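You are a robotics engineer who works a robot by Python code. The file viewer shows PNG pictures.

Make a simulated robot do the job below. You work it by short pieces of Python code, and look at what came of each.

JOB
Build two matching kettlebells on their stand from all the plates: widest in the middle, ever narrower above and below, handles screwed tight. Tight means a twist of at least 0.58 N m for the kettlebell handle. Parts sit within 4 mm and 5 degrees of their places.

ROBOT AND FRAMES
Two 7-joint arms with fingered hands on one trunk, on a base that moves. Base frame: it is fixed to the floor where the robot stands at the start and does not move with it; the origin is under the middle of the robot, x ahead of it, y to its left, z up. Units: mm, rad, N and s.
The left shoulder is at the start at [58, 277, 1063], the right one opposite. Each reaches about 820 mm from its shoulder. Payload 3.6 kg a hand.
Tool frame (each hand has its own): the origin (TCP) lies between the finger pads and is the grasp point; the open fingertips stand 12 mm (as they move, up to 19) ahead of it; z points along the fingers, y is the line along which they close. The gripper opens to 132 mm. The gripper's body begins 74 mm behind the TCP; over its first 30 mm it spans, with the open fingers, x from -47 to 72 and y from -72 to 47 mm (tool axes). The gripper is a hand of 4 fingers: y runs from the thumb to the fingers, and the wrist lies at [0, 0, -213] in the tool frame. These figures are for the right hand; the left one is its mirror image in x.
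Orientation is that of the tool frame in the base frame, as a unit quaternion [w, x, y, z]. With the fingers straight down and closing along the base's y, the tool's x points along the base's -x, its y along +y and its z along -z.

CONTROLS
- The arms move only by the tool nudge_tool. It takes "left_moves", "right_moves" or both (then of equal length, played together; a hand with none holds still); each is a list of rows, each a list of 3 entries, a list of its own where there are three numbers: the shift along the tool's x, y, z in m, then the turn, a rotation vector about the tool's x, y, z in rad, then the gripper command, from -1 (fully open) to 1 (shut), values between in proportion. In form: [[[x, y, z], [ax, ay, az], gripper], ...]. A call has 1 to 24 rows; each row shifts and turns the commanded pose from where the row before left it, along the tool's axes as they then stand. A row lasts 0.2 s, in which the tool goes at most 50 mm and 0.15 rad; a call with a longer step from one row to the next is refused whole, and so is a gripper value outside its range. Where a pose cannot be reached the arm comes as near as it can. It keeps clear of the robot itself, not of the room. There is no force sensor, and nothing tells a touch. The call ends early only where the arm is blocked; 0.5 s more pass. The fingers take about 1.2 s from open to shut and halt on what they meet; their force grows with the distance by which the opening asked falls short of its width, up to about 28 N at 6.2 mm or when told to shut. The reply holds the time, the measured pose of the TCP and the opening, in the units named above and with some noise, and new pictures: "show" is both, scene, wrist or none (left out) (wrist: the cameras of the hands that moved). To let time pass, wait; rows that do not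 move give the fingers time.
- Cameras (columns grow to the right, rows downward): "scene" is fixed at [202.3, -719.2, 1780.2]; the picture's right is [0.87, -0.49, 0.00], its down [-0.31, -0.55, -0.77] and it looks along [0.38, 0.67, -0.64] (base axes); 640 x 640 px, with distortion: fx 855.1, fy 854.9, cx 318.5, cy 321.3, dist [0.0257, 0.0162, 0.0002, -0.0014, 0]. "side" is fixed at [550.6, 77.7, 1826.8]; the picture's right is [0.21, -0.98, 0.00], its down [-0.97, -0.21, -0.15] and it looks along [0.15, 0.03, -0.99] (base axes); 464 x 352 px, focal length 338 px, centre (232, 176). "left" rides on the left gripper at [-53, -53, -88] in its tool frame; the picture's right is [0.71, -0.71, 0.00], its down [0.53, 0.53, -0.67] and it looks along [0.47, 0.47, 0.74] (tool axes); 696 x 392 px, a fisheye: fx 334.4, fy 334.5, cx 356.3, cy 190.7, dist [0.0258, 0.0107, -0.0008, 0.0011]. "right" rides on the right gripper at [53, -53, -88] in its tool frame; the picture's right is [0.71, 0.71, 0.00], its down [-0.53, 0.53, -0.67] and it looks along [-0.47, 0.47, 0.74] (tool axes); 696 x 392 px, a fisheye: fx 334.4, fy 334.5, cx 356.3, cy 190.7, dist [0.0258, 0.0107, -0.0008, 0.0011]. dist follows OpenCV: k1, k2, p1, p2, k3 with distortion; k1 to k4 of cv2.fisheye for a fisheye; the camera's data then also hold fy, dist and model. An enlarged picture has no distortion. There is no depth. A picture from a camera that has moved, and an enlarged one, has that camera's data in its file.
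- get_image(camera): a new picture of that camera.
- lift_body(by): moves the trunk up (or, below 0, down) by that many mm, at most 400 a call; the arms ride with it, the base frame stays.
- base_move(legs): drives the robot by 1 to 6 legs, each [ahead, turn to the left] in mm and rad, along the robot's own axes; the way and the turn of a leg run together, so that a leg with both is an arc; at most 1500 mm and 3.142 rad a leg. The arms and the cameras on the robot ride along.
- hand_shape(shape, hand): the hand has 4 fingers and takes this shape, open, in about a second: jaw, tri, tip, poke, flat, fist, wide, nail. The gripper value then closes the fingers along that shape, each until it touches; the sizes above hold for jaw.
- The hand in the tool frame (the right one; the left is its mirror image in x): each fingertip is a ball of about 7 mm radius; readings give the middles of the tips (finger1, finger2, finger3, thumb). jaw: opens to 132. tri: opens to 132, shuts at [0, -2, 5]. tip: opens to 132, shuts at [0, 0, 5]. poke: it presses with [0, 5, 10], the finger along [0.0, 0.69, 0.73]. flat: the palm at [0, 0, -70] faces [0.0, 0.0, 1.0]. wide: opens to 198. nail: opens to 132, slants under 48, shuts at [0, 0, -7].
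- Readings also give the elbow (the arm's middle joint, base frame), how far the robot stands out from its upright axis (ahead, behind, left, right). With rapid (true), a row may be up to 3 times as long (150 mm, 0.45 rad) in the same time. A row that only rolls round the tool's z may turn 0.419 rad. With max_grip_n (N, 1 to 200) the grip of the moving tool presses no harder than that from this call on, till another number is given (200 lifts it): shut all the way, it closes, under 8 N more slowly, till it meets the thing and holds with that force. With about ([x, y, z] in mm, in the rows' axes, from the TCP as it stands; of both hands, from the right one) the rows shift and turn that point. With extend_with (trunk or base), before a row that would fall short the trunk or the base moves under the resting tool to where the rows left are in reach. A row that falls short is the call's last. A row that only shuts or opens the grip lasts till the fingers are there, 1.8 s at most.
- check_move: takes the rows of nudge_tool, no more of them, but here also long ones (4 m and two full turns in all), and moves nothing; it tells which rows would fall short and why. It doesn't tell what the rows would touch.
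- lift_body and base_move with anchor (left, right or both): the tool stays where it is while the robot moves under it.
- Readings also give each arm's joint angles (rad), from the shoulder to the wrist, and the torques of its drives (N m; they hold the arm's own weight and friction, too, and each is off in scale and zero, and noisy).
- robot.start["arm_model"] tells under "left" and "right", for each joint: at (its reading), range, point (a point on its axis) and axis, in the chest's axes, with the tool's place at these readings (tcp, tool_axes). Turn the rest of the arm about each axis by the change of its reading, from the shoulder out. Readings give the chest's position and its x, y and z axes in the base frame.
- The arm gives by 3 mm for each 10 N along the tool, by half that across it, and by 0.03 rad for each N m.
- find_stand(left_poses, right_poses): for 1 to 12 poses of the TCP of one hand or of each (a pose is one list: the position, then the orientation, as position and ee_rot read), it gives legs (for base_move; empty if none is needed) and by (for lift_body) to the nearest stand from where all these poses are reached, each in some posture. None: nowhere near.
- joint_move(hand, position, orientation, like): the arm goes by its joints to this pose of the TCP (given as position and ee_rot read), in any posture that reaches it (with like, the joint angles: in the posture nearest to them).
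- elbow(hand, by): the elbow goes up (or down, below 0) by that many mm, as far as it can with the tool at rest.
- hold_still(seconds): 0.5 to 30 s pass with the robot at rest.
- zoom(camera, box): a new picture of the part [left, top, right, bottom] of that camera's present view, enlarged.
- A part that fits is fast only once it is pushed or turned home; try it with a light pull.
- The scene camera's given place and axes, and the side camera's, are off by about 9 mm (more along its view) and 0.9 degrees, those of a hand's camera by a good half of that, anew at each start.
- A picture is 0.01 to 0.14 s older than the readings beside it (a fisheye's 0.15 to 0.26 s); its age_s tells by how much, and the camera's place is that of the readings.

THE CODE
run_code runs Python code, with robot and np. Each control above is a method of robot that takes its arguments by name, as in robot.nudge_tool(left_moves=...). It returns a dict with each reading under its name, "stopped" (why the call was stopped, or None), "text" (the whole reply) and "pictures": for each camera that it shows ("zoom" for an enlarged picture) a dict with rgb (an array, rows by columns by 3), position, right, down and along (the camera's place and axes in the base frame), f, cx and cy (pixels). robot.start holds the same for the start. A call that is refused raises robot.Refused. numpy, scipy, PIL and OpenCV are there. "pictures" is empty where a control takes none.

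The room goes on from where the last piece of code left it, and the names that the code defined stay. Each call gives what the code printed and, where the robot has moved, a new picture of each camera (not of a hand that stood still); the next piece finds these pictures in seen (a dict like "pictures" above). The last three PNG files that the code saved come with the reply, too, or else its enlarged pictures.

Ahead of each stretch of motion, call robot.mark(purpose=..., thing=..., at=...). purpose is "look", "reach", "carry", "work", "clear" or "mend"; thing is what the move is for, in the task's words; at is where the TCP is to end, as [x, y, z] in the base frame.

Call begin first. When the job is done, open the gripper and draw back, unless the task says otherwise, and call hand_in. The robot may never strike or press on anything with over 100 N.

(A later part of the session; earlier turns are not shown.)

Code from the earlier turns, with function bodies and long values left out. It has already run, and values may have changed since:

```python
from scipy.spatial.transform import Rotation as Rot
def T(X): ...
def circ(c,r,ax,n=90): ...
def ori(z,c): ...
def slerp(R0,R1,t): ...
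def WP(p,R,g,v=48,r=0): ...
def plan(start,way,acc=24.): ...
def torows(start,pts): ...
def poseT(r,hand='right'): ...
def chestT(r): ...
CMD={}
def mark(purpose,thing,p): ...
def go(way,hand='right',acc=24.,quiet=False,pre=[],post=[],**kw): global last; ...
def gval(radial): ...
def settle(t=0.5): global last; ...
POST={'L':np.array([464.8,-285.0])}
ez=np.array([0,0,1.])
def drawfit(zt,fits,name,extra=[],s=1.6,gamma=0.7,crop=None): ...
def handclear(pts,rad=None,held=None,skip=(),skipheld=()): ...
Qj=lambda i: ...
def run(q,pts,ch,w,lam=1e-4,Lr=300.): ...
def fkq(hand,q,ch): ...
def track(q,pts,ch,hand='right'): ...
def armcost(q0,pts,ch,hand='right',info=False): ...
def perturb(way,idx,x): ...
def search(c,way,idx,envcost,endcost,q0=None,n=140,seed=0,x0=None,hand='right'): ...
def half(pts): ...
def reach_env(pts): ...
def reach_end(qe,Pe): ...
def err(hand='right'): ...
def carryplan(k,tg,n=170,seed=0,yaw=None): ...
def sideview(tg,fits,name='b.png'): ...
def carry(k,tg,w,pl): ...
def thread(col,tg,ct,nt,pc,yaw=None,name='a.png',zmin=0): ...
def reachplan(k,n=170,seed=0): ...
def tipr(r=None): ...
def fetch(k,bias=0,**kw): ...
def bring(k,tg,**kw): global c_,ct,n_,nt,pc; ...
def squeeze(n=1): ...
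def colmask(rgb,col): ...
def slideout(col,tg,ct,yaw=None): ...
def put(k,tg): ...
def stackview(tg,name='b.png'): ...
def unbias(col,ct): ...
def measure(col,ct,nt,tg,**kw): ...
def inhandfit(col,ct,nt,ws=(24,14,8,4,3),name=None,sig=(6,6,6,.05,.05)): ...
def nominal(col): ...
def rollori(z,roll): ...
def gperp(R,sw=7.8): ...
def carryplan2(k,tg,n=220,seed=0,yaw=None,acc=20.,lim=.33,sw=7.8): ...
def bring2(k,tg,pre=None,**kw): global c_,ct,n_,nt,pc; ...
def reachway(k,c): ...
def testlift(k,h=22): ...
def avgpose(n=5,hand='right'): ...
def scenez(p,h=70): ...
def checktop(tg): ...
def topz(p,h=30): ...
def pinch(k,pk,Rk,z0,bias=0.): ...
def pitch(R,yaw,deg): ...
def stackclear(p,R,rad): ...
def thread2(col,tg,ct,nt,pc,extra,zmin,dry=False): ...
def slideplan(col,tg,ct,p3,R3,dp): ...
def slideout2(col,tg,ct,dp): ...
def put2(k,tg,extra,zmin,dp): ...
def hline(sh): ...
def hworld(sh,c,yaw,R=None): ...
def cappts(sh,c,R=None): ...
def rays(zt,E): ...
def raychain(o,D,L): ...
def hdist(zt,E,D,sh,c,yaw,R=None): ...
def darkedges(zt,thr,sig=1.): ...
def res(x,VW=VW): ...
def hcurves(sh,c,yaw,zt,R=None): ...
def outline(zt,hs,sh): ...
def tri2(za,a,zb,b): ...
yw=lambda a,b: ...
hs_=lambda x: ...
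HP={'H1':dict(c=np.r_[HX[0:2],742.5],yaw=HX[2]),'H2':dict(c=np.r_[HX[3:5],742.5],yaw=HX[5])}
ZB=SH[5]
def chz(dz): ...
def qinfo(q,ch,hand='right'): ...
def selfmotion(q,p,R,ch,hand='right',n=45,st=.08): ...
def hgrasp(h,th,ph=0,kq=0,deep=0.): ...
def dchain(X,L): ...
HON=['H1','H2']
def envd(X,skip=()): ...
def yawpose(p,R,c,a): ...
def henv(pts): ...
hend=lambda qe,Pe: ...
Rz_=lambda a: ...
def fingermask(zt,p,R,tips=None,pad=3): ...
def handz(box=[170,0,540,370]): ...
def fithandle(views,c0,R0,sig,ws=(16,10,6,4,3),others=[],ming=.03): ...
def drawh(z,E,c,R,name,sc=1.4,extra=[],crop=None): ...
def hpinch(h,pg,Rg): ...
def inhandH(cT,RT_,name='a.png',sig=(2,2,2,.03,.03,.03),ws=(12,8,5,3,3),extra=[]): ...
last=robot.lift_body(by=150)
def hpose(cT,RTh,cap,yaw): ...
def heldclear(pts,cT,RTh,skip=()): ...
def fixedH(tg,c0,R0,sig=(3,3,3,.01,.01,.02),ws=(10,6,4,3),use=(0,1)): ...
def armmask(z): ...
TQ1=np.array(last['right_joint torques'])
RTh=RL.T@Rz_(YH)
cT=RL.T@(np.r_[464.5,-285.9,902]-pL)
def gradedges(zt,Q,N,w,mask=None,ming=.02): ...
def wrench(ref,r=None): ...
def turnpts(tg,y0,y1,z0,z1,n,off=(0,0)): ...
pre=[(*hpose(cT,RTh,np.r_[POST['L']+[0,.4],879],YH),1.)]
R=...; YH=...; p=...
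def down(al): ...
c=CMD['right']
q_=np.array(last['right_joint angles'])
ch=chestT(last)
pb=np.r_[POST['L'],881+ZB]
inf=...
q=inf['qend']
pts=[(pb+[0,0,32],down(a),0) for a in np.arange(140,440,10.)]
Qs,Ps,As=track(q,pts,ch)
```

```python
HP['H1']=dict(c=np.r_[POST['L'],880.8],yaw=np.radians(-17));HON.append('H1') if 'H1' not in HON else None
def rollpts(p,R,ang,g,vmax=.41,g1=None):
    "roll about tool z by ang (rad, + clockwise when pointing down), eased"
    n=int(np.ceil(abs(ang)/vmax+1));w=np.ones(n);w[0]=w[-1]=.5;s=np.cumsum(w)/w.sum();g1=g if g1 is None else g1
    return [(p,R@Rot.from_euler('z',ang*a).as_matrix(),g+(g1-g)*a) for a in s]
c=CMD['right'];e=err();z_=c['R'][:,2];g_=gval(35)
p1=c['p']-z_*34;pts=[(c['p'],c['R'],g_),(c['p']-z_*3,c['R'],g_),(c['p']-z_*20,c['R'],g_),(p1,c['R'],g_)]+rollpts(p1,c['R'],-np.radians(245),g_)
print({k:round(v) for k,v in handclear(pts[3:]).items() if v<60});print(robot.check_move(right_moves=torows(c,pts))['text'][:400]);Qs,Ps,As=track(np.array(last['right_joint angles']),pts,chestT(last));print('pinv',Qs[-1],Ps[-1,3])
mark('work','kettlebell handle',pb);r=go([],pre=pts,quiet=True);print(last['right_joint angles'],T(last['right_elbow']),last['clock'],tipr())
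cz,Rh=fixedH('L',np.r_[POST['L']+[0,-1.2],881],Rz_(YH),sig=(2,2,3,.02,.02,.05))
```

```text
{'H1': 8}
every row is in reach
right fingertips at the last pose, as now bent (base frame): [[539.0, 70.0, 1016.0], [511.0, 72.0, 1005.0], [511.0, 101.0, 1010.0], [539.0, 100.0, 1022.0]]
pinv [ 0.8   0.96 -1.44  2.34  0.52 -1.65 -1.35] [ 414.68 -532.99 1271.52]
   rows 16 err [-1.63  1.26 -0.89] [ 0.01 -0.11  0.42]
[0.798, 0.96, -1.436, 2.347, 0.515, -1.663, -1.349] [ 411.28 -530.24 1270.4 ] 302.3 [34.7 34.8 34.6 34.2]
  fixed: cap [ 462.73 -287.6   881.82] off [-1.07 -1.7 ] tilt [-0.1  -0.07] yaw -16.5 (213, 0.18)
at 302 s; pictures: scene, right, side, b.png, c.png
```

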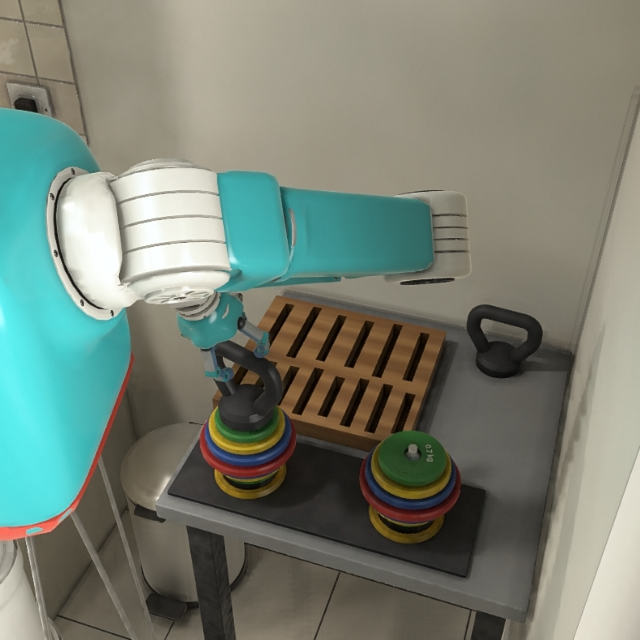

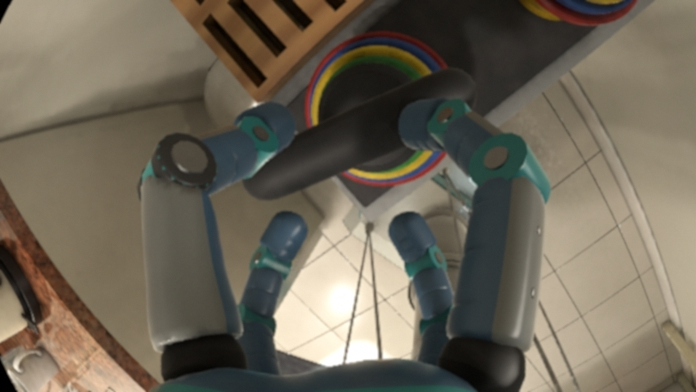

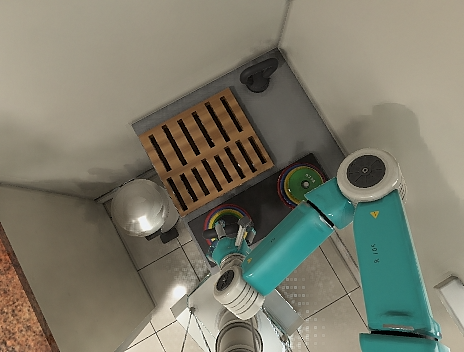

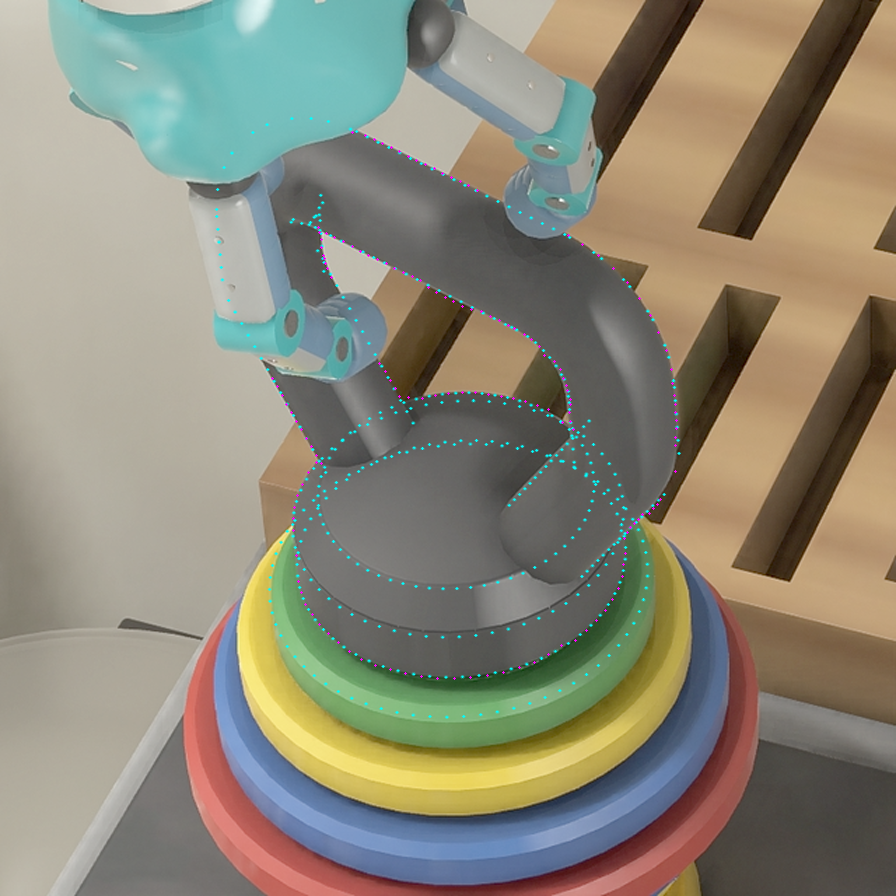

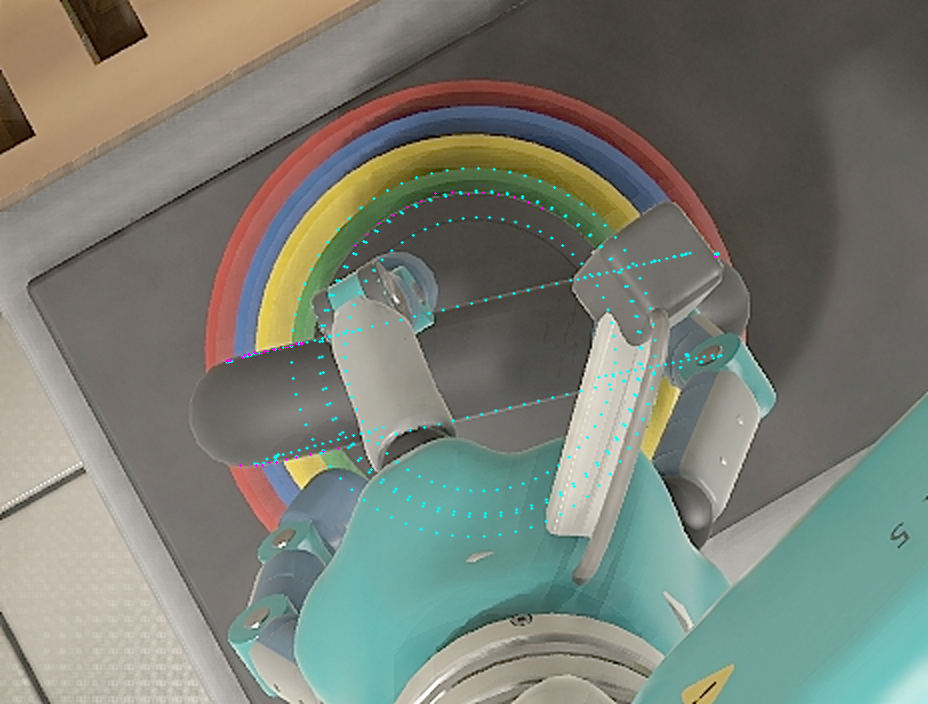

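```python
AX={'L':np.array([463.2,-286.9])};HP['H1']=dict(c=np.r_[AX['L'],881.],yaw=np.radians(-16.5));AL0=343.5
c=CMD['right'];q_=np.array(last['right_joint angles']);ch=chestT(last);pb=np.r_[AX['L'],881+ZB]
WD=[WP(pb+[-3,1,31],slerp(c['R'],down(AL0),.9),gval(36),r=10),WP(pb+[0,0,-2],down(AL0),gval(35),v=17)];pts=plan(c,WD);inf=armcost(q_,pts,ch,info=True);print(len(pts),inf,{k:round(v) for k,v in handclear(half(pts)).items() if v<60})
def strokesim(q,p,al0,ch,total=400,step=30):
    pts=[(p,down(al0-a),0) for a in np.arange(0,total+1,10.)];Qs,Ps,As=track(q,pts,ch)
    for i in range(0,len(pts),step//10): mg,edge,tor,el=qinfo(Qs[i],ch);print('    turn',i*10,Qs[i].round(2),mg.min().round(2),int(mg.argmin())+1,round(edge),round(tor),el.round())
    return Qs
_=strokesim(inf['qend'],pb,AL0,ch)
```

```text
7 {'margin': array([1.96, 1.39, 1.13, 0.18, 1.78, 0.4 , 0.87]), 'edge': -617, 'torso': 99, 'arm': 149, 'dqmax': np.float64(0.18), 'qend': array([ 0.9 ,  1.07, -1.43,  2.07,  1.08, -1.21, -2.13]), 'elbow': array([ 420., -549., 1313.])} {'H1': 5}
    turn 0 [ 0.9   1.08 -1.43  2.07  1.08 -1.21 -2.13] 0.44 4 -612 165 [ 420. -550. 1314.]
    turn 30 [ 0.83  1.07 -1.35  2.07  1.07 -1.26 -1.64] 0.44 4 -614 165 [ 413. -553. 1302.]
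    turn 60 [ 0.77  1.05 -1.27  2.07  1.05 -1.31 -1.14] 0.44 4 -615 166 [ 404. -556. 1289.]
    turn 90 [ 0.7   1.03 -1.18  2.07  1.03 -1.36 -0.65] 0.45 4 -615 165 [ 396. -558. 1274.]
    turn 120 [ 0.63  1.01 -1.09  2.07  1.01 -1.42 -0.16] 0.45 4 -613 165 [ 386. -560. 1259.]
    turn 150 [ 0.56  0.97 -1.    2.06  0.98 -1.48  0.32] 0.45 4 -614 163 [ 375. -559. 1243.]
    turn 180 [ 0.49  0.93 -0.9   2.06  0.94 -1.55  0.8 ] 0.45 4 -615 161 [ 362. -557. 1225.]
    turn 210 [ 0.42  0.88 -0.8   2.06  0.9  -1.62  1.27] 0.39 6 -614 156 [ 348. -552. 1206.]
    turn 240 [ 0.35  0.81 -0.7   2.05  0.84 -1.69  1.72] 0.31 6 -609 150 [ 332. -545. 1185.]
    turn 270 [ 0.28  0.72 -0.6   2.05  0.77 -1.78  2.17] 0.23 6 -599 141 [ 313. -532. 1162.]
    turn 300 [ 0.22  0.62 -0.49  2.05  0.68 -1.86  2.59] 0.14 6 -582 129 [ 294. -514. 1140.]
    turn 330 [ 0.16  0.5  -0.38  2.04  0.57 -1.94  2.99] 0.01 7 -558 113 [ 273. -489. 1119.]
    turn 360 [ 0.12  0.37 -0.28  2.04  0.43 -2.02  3.38] -0.37 7 -526 94 [ 253. -459. 1101.]
    turn 390 [ 0.09  0.23 -0.18  2.04  0.27 -2.07  3.74] -0.73 7 -488 73 [ 234. -424. 1088.]
at 302 s; pictures: none, as the robot has not moved
```

```python
e=err();CMD['right']['p']=CMD['right']['p']+e*.6
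mark('work','kettlebell handle',pb);r=go(WD,quiet=True);e=err();print(e,last['right_joint angles'],last['right_joint torques'])
Z0_=fixedH('L',np.r_[AX['L'],881],Rz_(-16.5),sig=(.05,.05,5,.001,.001,.03))[0][2]
c=CMD['right']
if np.linalg.norm(e)<4:
    p_=c['p'].copy()
    if np.linalg.norm(e[:2])>1.5: c['p']=c['p']+e*[.7,.7,0]
    G_=gval(25.5);pts=[(p_,c['R'],G_),(p_,c['R'],G_)]+rollpts(p_,c['R'],np.pi,G_,vmax=.38)
    r=go([],pre=pts,quiet=True);print(last['right_joint angles'],last['right_joint torques'],tipr(),last['clock']);ALH=AL0-180;YH=-16.5-180
    Z1_=fixedH('L',np.r_[AX['L'],880],Rz_(YH),sig=(.05,.05,5,.001,.001,.05))[0][2];print('sunk',Z0_-Z1_)
```

```text
rows 7 err [-1.32  0.47  1.59] [-0.09 -0.07 -0.33]
[-0.88 -0.02  1.93] [0.895, 1.075, -1.424, 2.082, 1.077, -1.227, -2.121] [9.8, 4.99, 4.94, 2.18, -0.1, -0.1, 0.0]
  fixed: cap [ 463.23 -286.99  881.33] off [-0.57 -1.09] tilt [-0.01  0.04] yaw -16.5 (151, 0.25)
   rows 12 err [ 0.88  2.66 -0.31] [ 0.21 -0.27 -0.22]
[0.478, 0.918, -0.887, 2.063, 0.93, -1.555, 0.796] [7.21, 7.44, 4.69, 2.83, 0.31, -1.33, 0.04] [24.8 23.  23.1 23.2] 307.6
  fixed: cap [ 463.24 -287.01  880.39] off [-0.56 -1.11] tilt [-0.01  0.04] yaw 164.4 (144, 0.33)
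sunk 0.9368812897688485
at 308 s; pictures: scene, right, side, b.png, c.png
```

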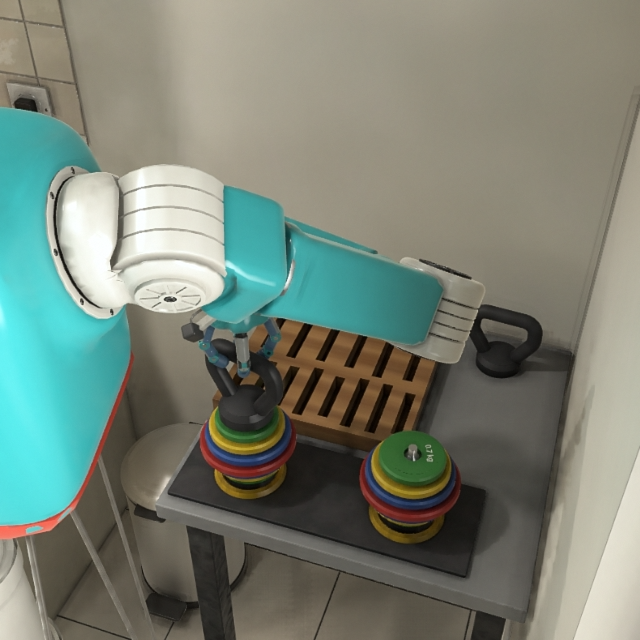

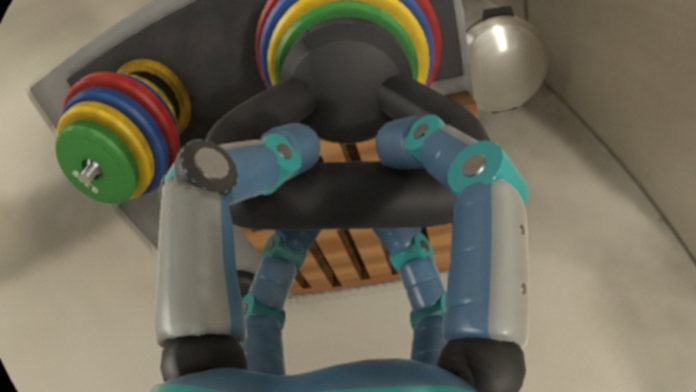

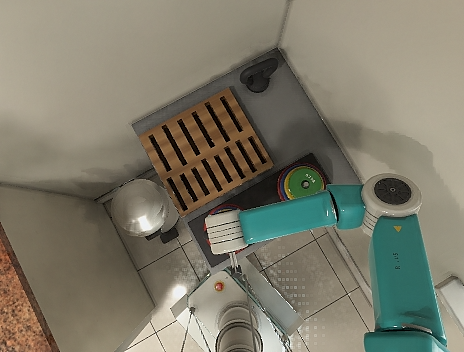

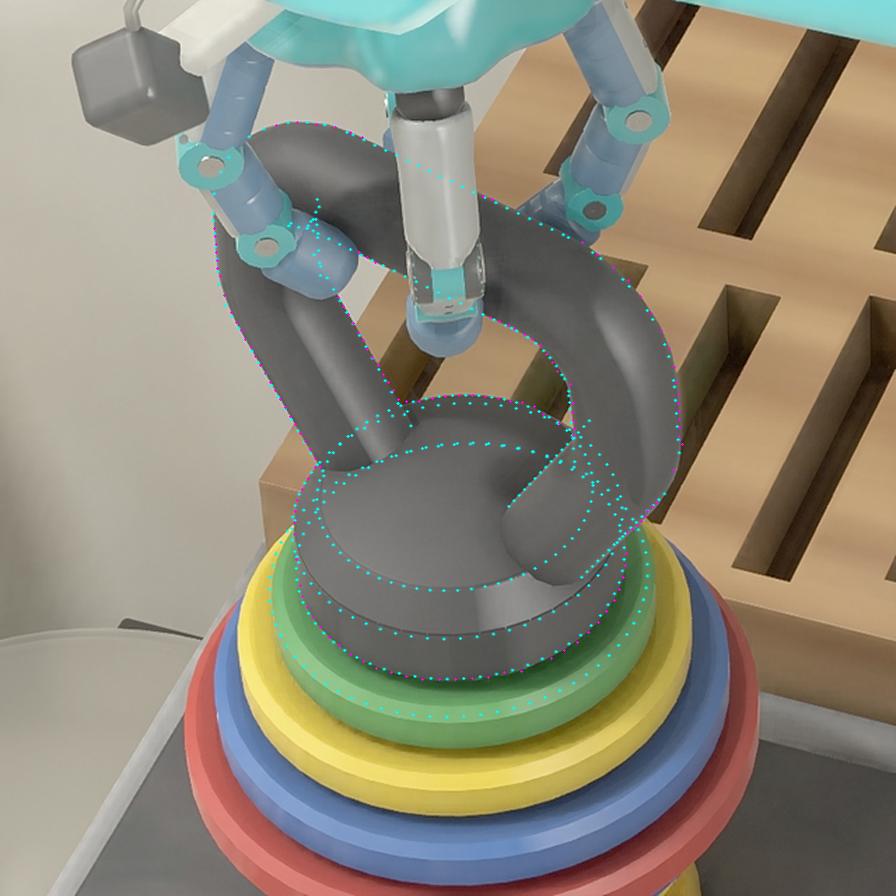

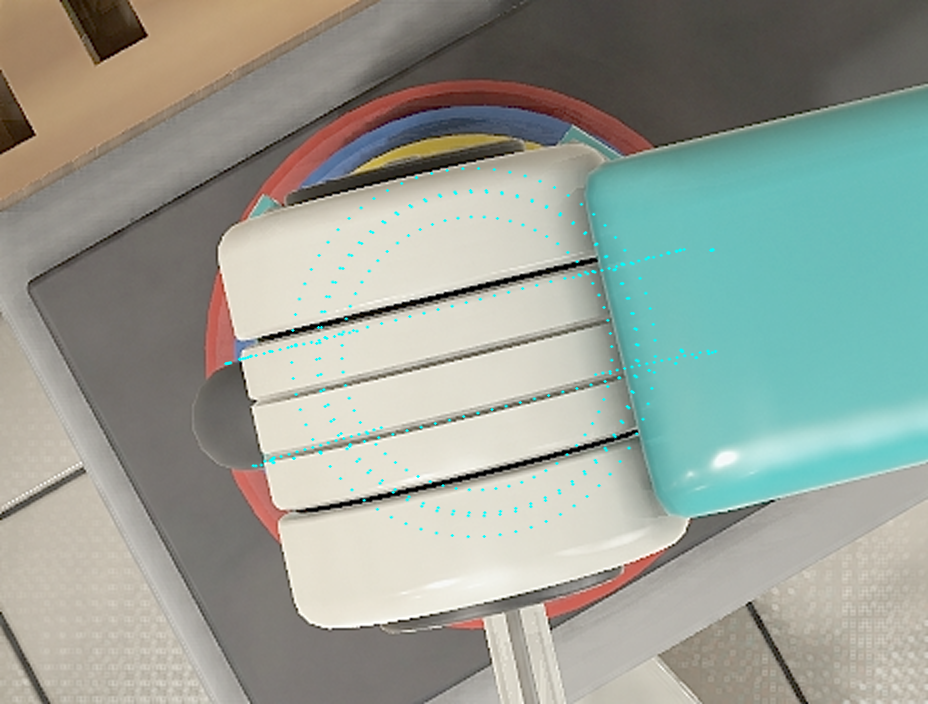

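```python
AXF={'L':AX['L'].copy()};AX['L']=np.array([463.3,-285.7]);ZC=Z1_;GL=gval(28.5);GO=gval(34)
def hfit(tg,yaw,z):
    global HP
    c1,R1=fixedH(tg,np.r_[AXF[tg],z],Rz_(yaw),sig=(.05,.05,5,.001,.001,.12));y=np.degrees(np.arctan2(R1[1,0],R1[0,0]));return c1[2],yaw+(y-yaw+180)%360-180
def rewindpts(p,al,back,z1):
    "open, lift clear, roll back, come down"
    R=down(al);R2=down(al+back);up=p+[0,0,30];p2=np.r_[p[:2],z1];a=8.
    pts=[(p+[0,0,2],R,GO),(p+[0,0,19],R,GO),(up,down(al+a),GO)]+rollpts(up,down(al+a),-np.radians(back-2*a),GO)+[(up-[0,0,5],R2,GO),(p2+[0,0,10],R2,GO),(p2,R2,GO)]
    return pts
c=CMD['right'];p_=np.r_[AX['L'],ZC+ZB-2];pts=[(p_,c['R'],GL)]+rollpts(p_,c['R'],np.radians(135),GL,vmax=.38);ALH-=135;YH-=135;ZC-=.75
HP['H1']=dict(c=np.r_[AX['L'],ZC],yaw=np.radians(YH));rw=rewindpts(p_,ALH,360,ZC+ZB-2)
print(len(pts),len(rw),armcost(np.array(last['right_joint angles']),pts+rw,chestT(last),info=True),{k:round(v) for k,v in handclear(half(rw)).items() if v<60})
r=go([],pre=pts,quiet=True);print(last['right_joint angles'],last['right_joint torques'],tipr());ZC,YH=hfit('L',YH,ZC);print(ZC,YH,ALH)
```

```text
9 22 {'margin': array([1.33, 0.93, 1.1 , 0.38, 1.72, 0.02, 0.09]), 'edge': -618, 'torso': 118, 'arm': 142, 'dqmax': np.float64(0.38), 'qend': array([ 0.92,  1.07, -1.46,  2.06,  1.08, -1.19, -2.91]), 'elbow': array([ 422., -547., 1316.])} {'H1': 4}
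   rows 9 err [-0.44  1.74  0.6 ] [ 0.04 -0.16 -0.23]
[0.201, 0.583, -0.463, 2.053, 0.646, -1.888, 2.829] [6.48, 4.07, 3.29, 4.26, -0.01, -0.25, 0.06] [26.9 24.3 24.5 24.1]
  fixed: cap [ 463.24 -286.96  879.3 ] off [-0.56 -1.06] tilt [-0.02  0.02] yaw 32.5 (100, 0.4)
879.3024507052443 -327.5247486392718 28.5
at 310 s; pictures: scene, right, side, b.png, c.png
```

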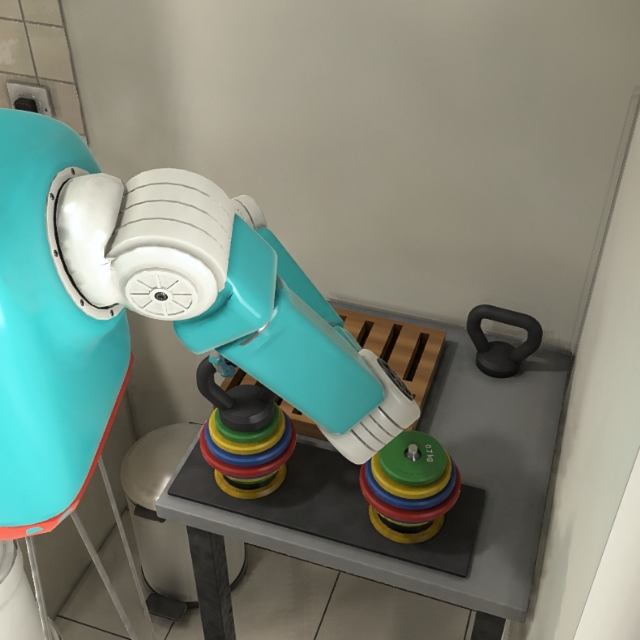

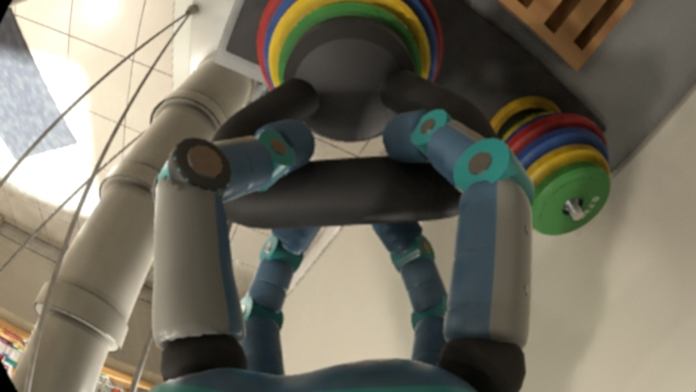

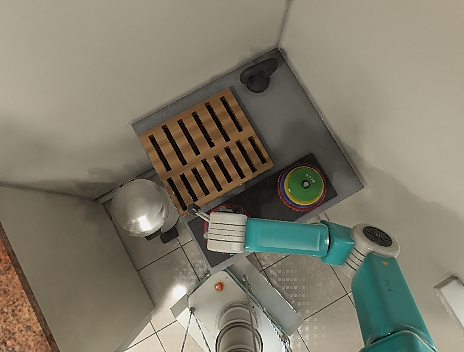

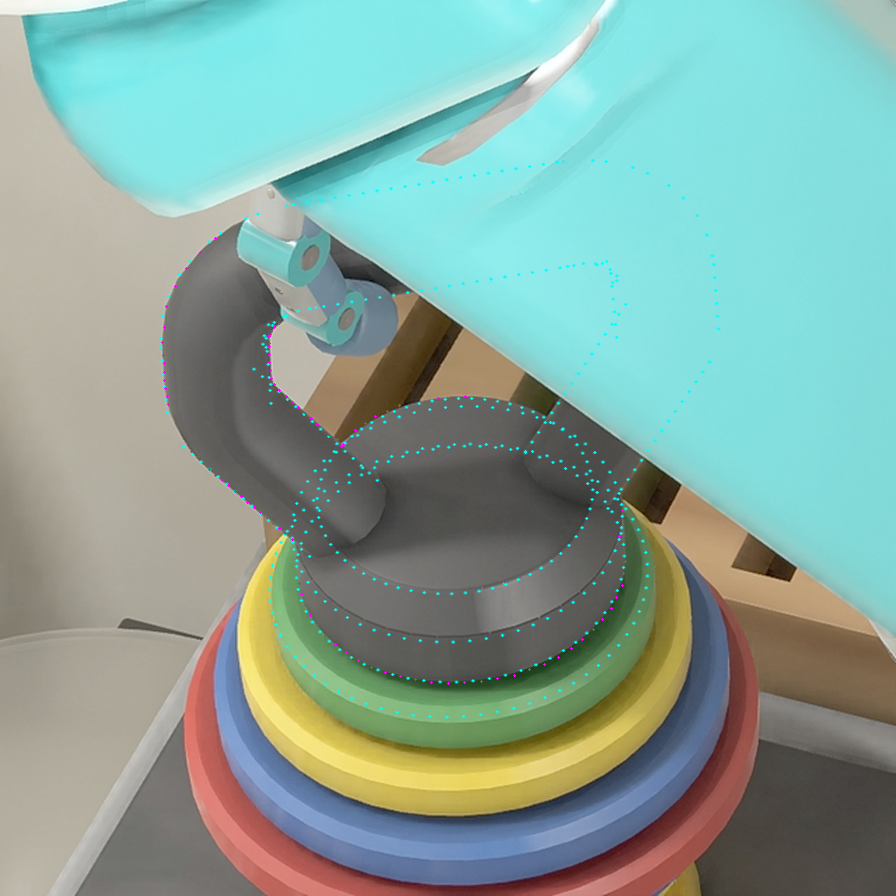

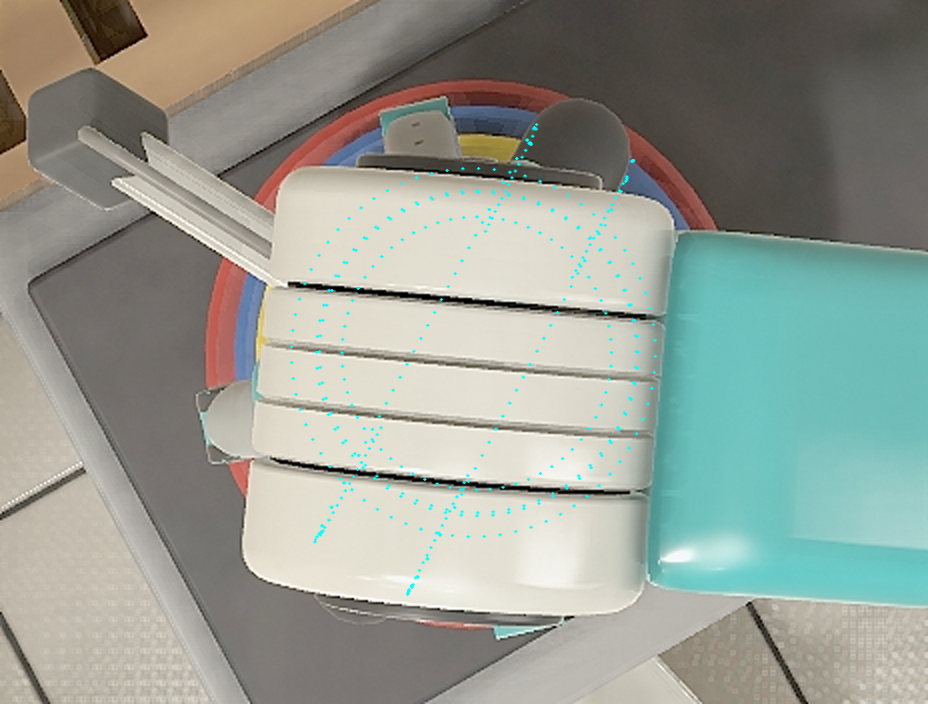

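```python
GO=gval(36);GL=gval(29)
def rewindpts(p,al,back,z1):
    R=down(al);R2=down(al+back);up=p+[0,0,30];p2=np.r_[p[:2],z1];a=8.
    return [(p+[0,0,2],R,GO),(p+[0,0,19],R,GO),(up,down(al+a),GO)]+rollpts(up,down(al+a),-np.radians(back-2*a),GO)+[(up-[0,0,4],R2,GO),(p2+[0,0,10],R2,GO),(p2,R2,GO)]
def rewind(tg,back):
    global ALH
    c=CMD['right'];p_=np.r_[AX[tg],c['p'][2]];e=err();c['p']=c['p']+e*[.4,.4,0]
    r=go([],pre=rewindpts(p_,ALH,back,ZC+ZB-2),quiet=True);ALH+=back;e=err();print('  rewound',e,last['right_joint angles'],last['right_joint torques'][4:],tipr(),T(last['right_elbow']).round())
    return r['stopped'] is None and np.linalg.norm(e)<4
def stroke(tg,ang,g=None,vmax=.39):
    global ALH,YH,ZC
    c=CMD['right'];p_=c['p'].copy();e=err();g=GL if g is None else g;c['p']=c['p']+e*[.6,.6,0]*(np.linalg.norm(e[:2])>1.3)
    r=go([],pre=[(p_,c['R'],g)]+rollpts(p_,c['R'],np.radians(ang),g,vmax=vmax),quiet=True);ALH-=ang;print('  turned',last['right_joint angles'],last['right_joint torques'][4:],tipr(),T(last['right_elbow']).round())
    ZC,YH=hfit(tg,YH-ang,ZC-ang/180);print('  z',round(ZC,2),'yaw',round(YH,1),'lag',round((YH-ALH+45)%90-45,1),'t',last['clock']);return r['stopped'] is None
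mark('work','kettlebell handle',np.r_[AX['L'],ZC+ZB-2])
if rewind('L',361): stroke('L',361)
```

```text
rows 22 err [-0.    1.48 -0.21] [ 0.05 -0.16  0.05]
  rewound [-0.12  0.77 -0.12] [0.998, 1.075, -1.553, 2.07, 1.101, -1.147, -2.892] [0.03, 0.05, -0.02] [36.  36.3 36.4 36.3] [ 431. -541. 1328.]
   rows 19 err [-0.18  0.98  0.29] [ 0.06  0.1  -0.45]
  turned [0.178, 0.525, -0.414, 2.039, 0.593, -1.922, 2.772] [0.04, -0.13, 0.11] [29.6 29.2 28.  29.4] [ 277. -496. 1124.]
  fixed: cap [ 463.23 -286.94  877.94] off [-0.57 -1.04] tilt [-0.01  0.02] yaw 36.3 (84, 0.26)
  z 877.94 yaw -683.7 lag 7.8 t 319.6
at 320 s; pictures: scene, side, b.png, c.png
```

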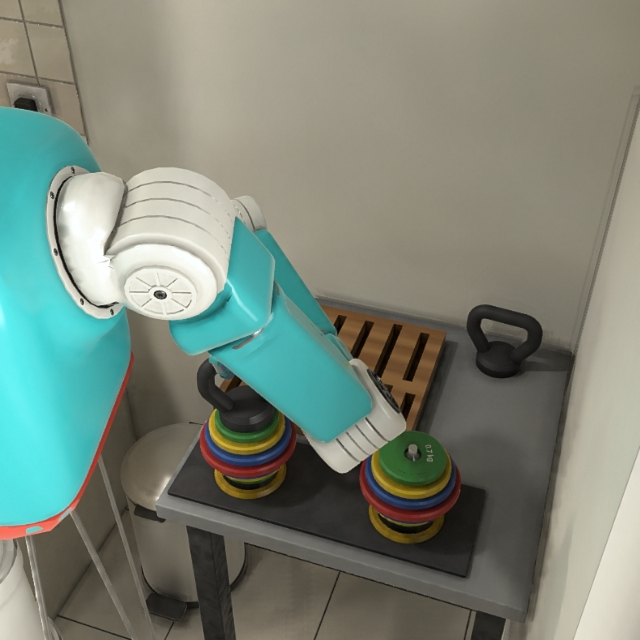

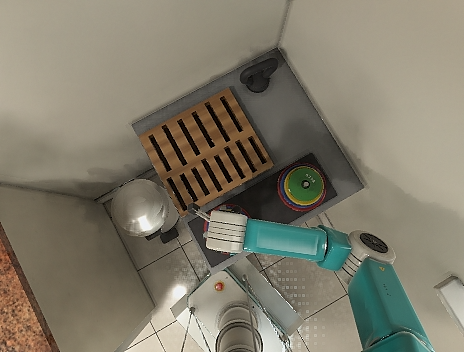

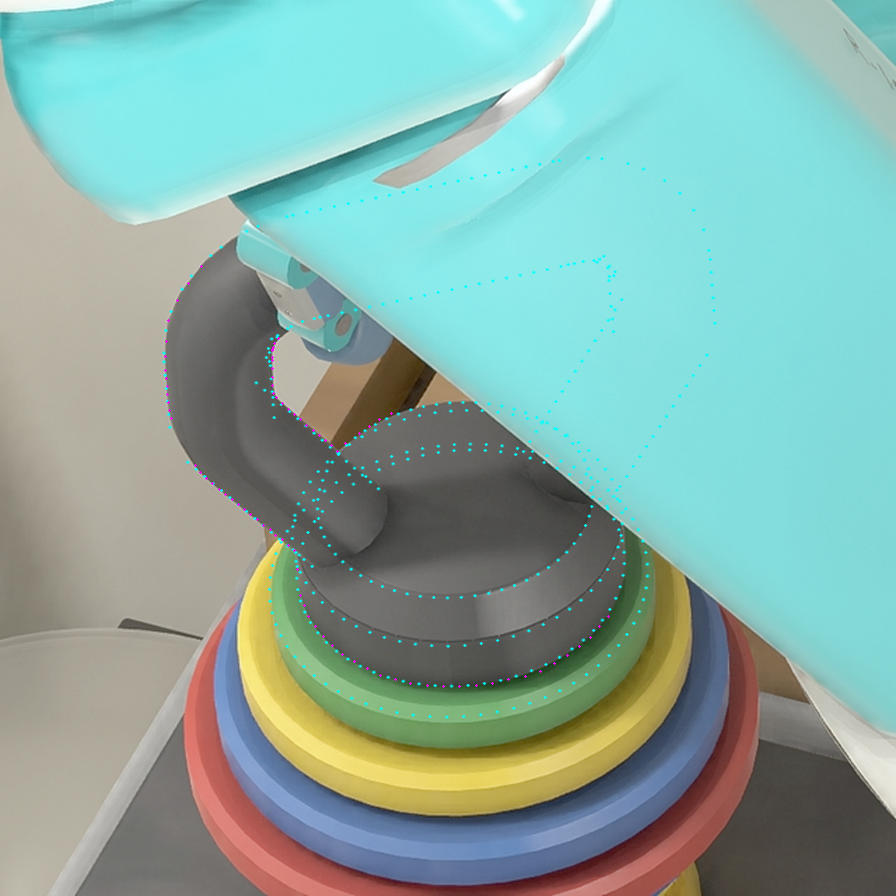

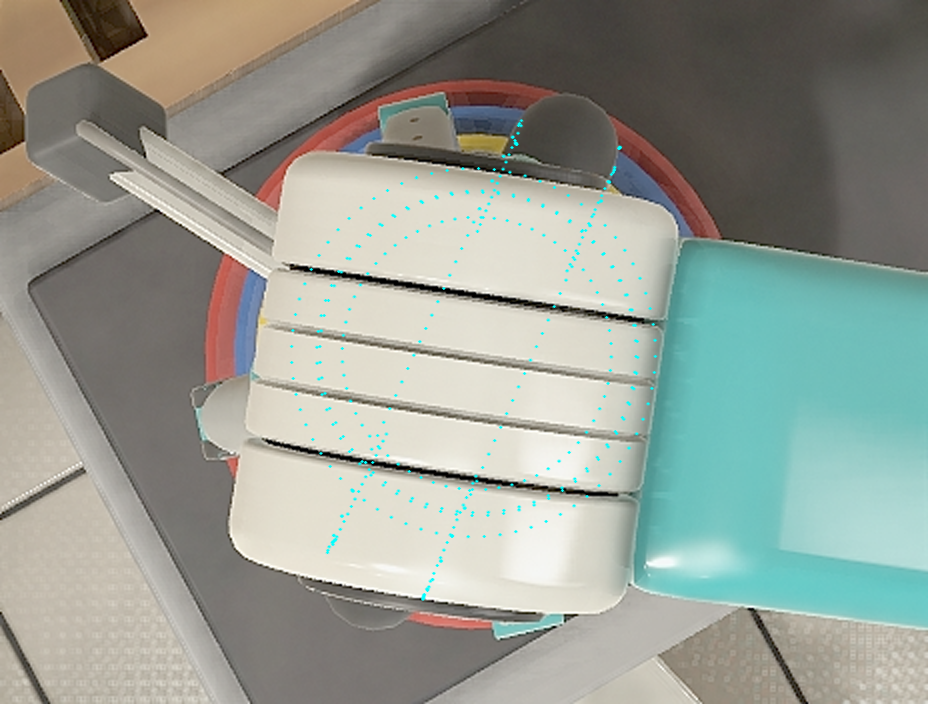

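```python
from scipy.optimize import minimize_scalar
def gapview(tg,name='a.png',h=32):
    zs=scenez(np.r_[AXF[tg]-[20,0],872],h);cur=[circ(np.r_[AXF[tg],ZC],39.8,ez,90),circ(np.r_[AXF[tg],875.3],43.5,ez,90),circ(np.r_[AXF[tg],872.8],46,ez,90),circ(np.r_[AXF[tg],862.8],46,ez,90),circ(np.r_[AXF[tg],857.8],54,ez,90),circ(np.r_[AXF[tg],847.8],54,ez,90)]
    drawfit(zs,[],name,cur,1.5,.7);return zs
zs=gapview('L')
```

```text
at 320 s; pictures: a.png
```

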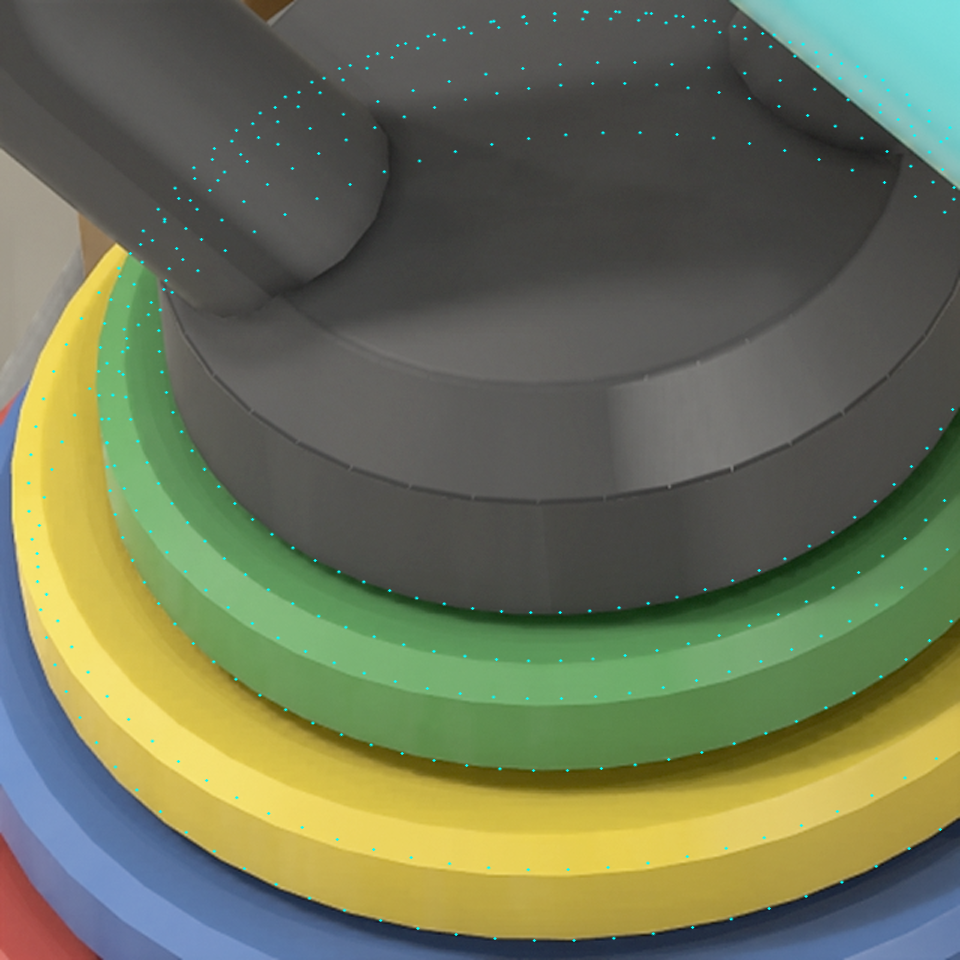

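```python
if rewind('L',363): stroke('L',363)
zs=gapview('L')
```

```text
rows 22 err [-0.68 -1.25  0.25] [-0.1   0.05 -0.39]
  rewound [ 0.28 -1.15  0.11] [1.004, 1.08, -1.564, 2.07, 1.105, -1.14, -2.922] [-0.01, 0.09, 0.01] [35.8 35.8 36.3 35.7] [ 430. -543. 1330.]
   rows 19 err [1.19 0.57 0.35] [ 0.04 -0.16  1.19]
  turned [0.173, 0.522, -0.415, 2.039, 0.585, -1.915, 2.74] [-0.77, -0.69, 1.01] [31.4 29.4 31.  28.3] [ 277. -496. 1123.]
  fixed: cap [ 463.22 -286.94  876.61] off [-0.58 -1.04] tilt [-0.01  0.02] yaw 46.2 (82, 0.24)
  z 876.61 yaw -1033.8 lag 17.7 t 329.4
at 329 s; pictures: scene, side, b.png, c.png, a.png
```

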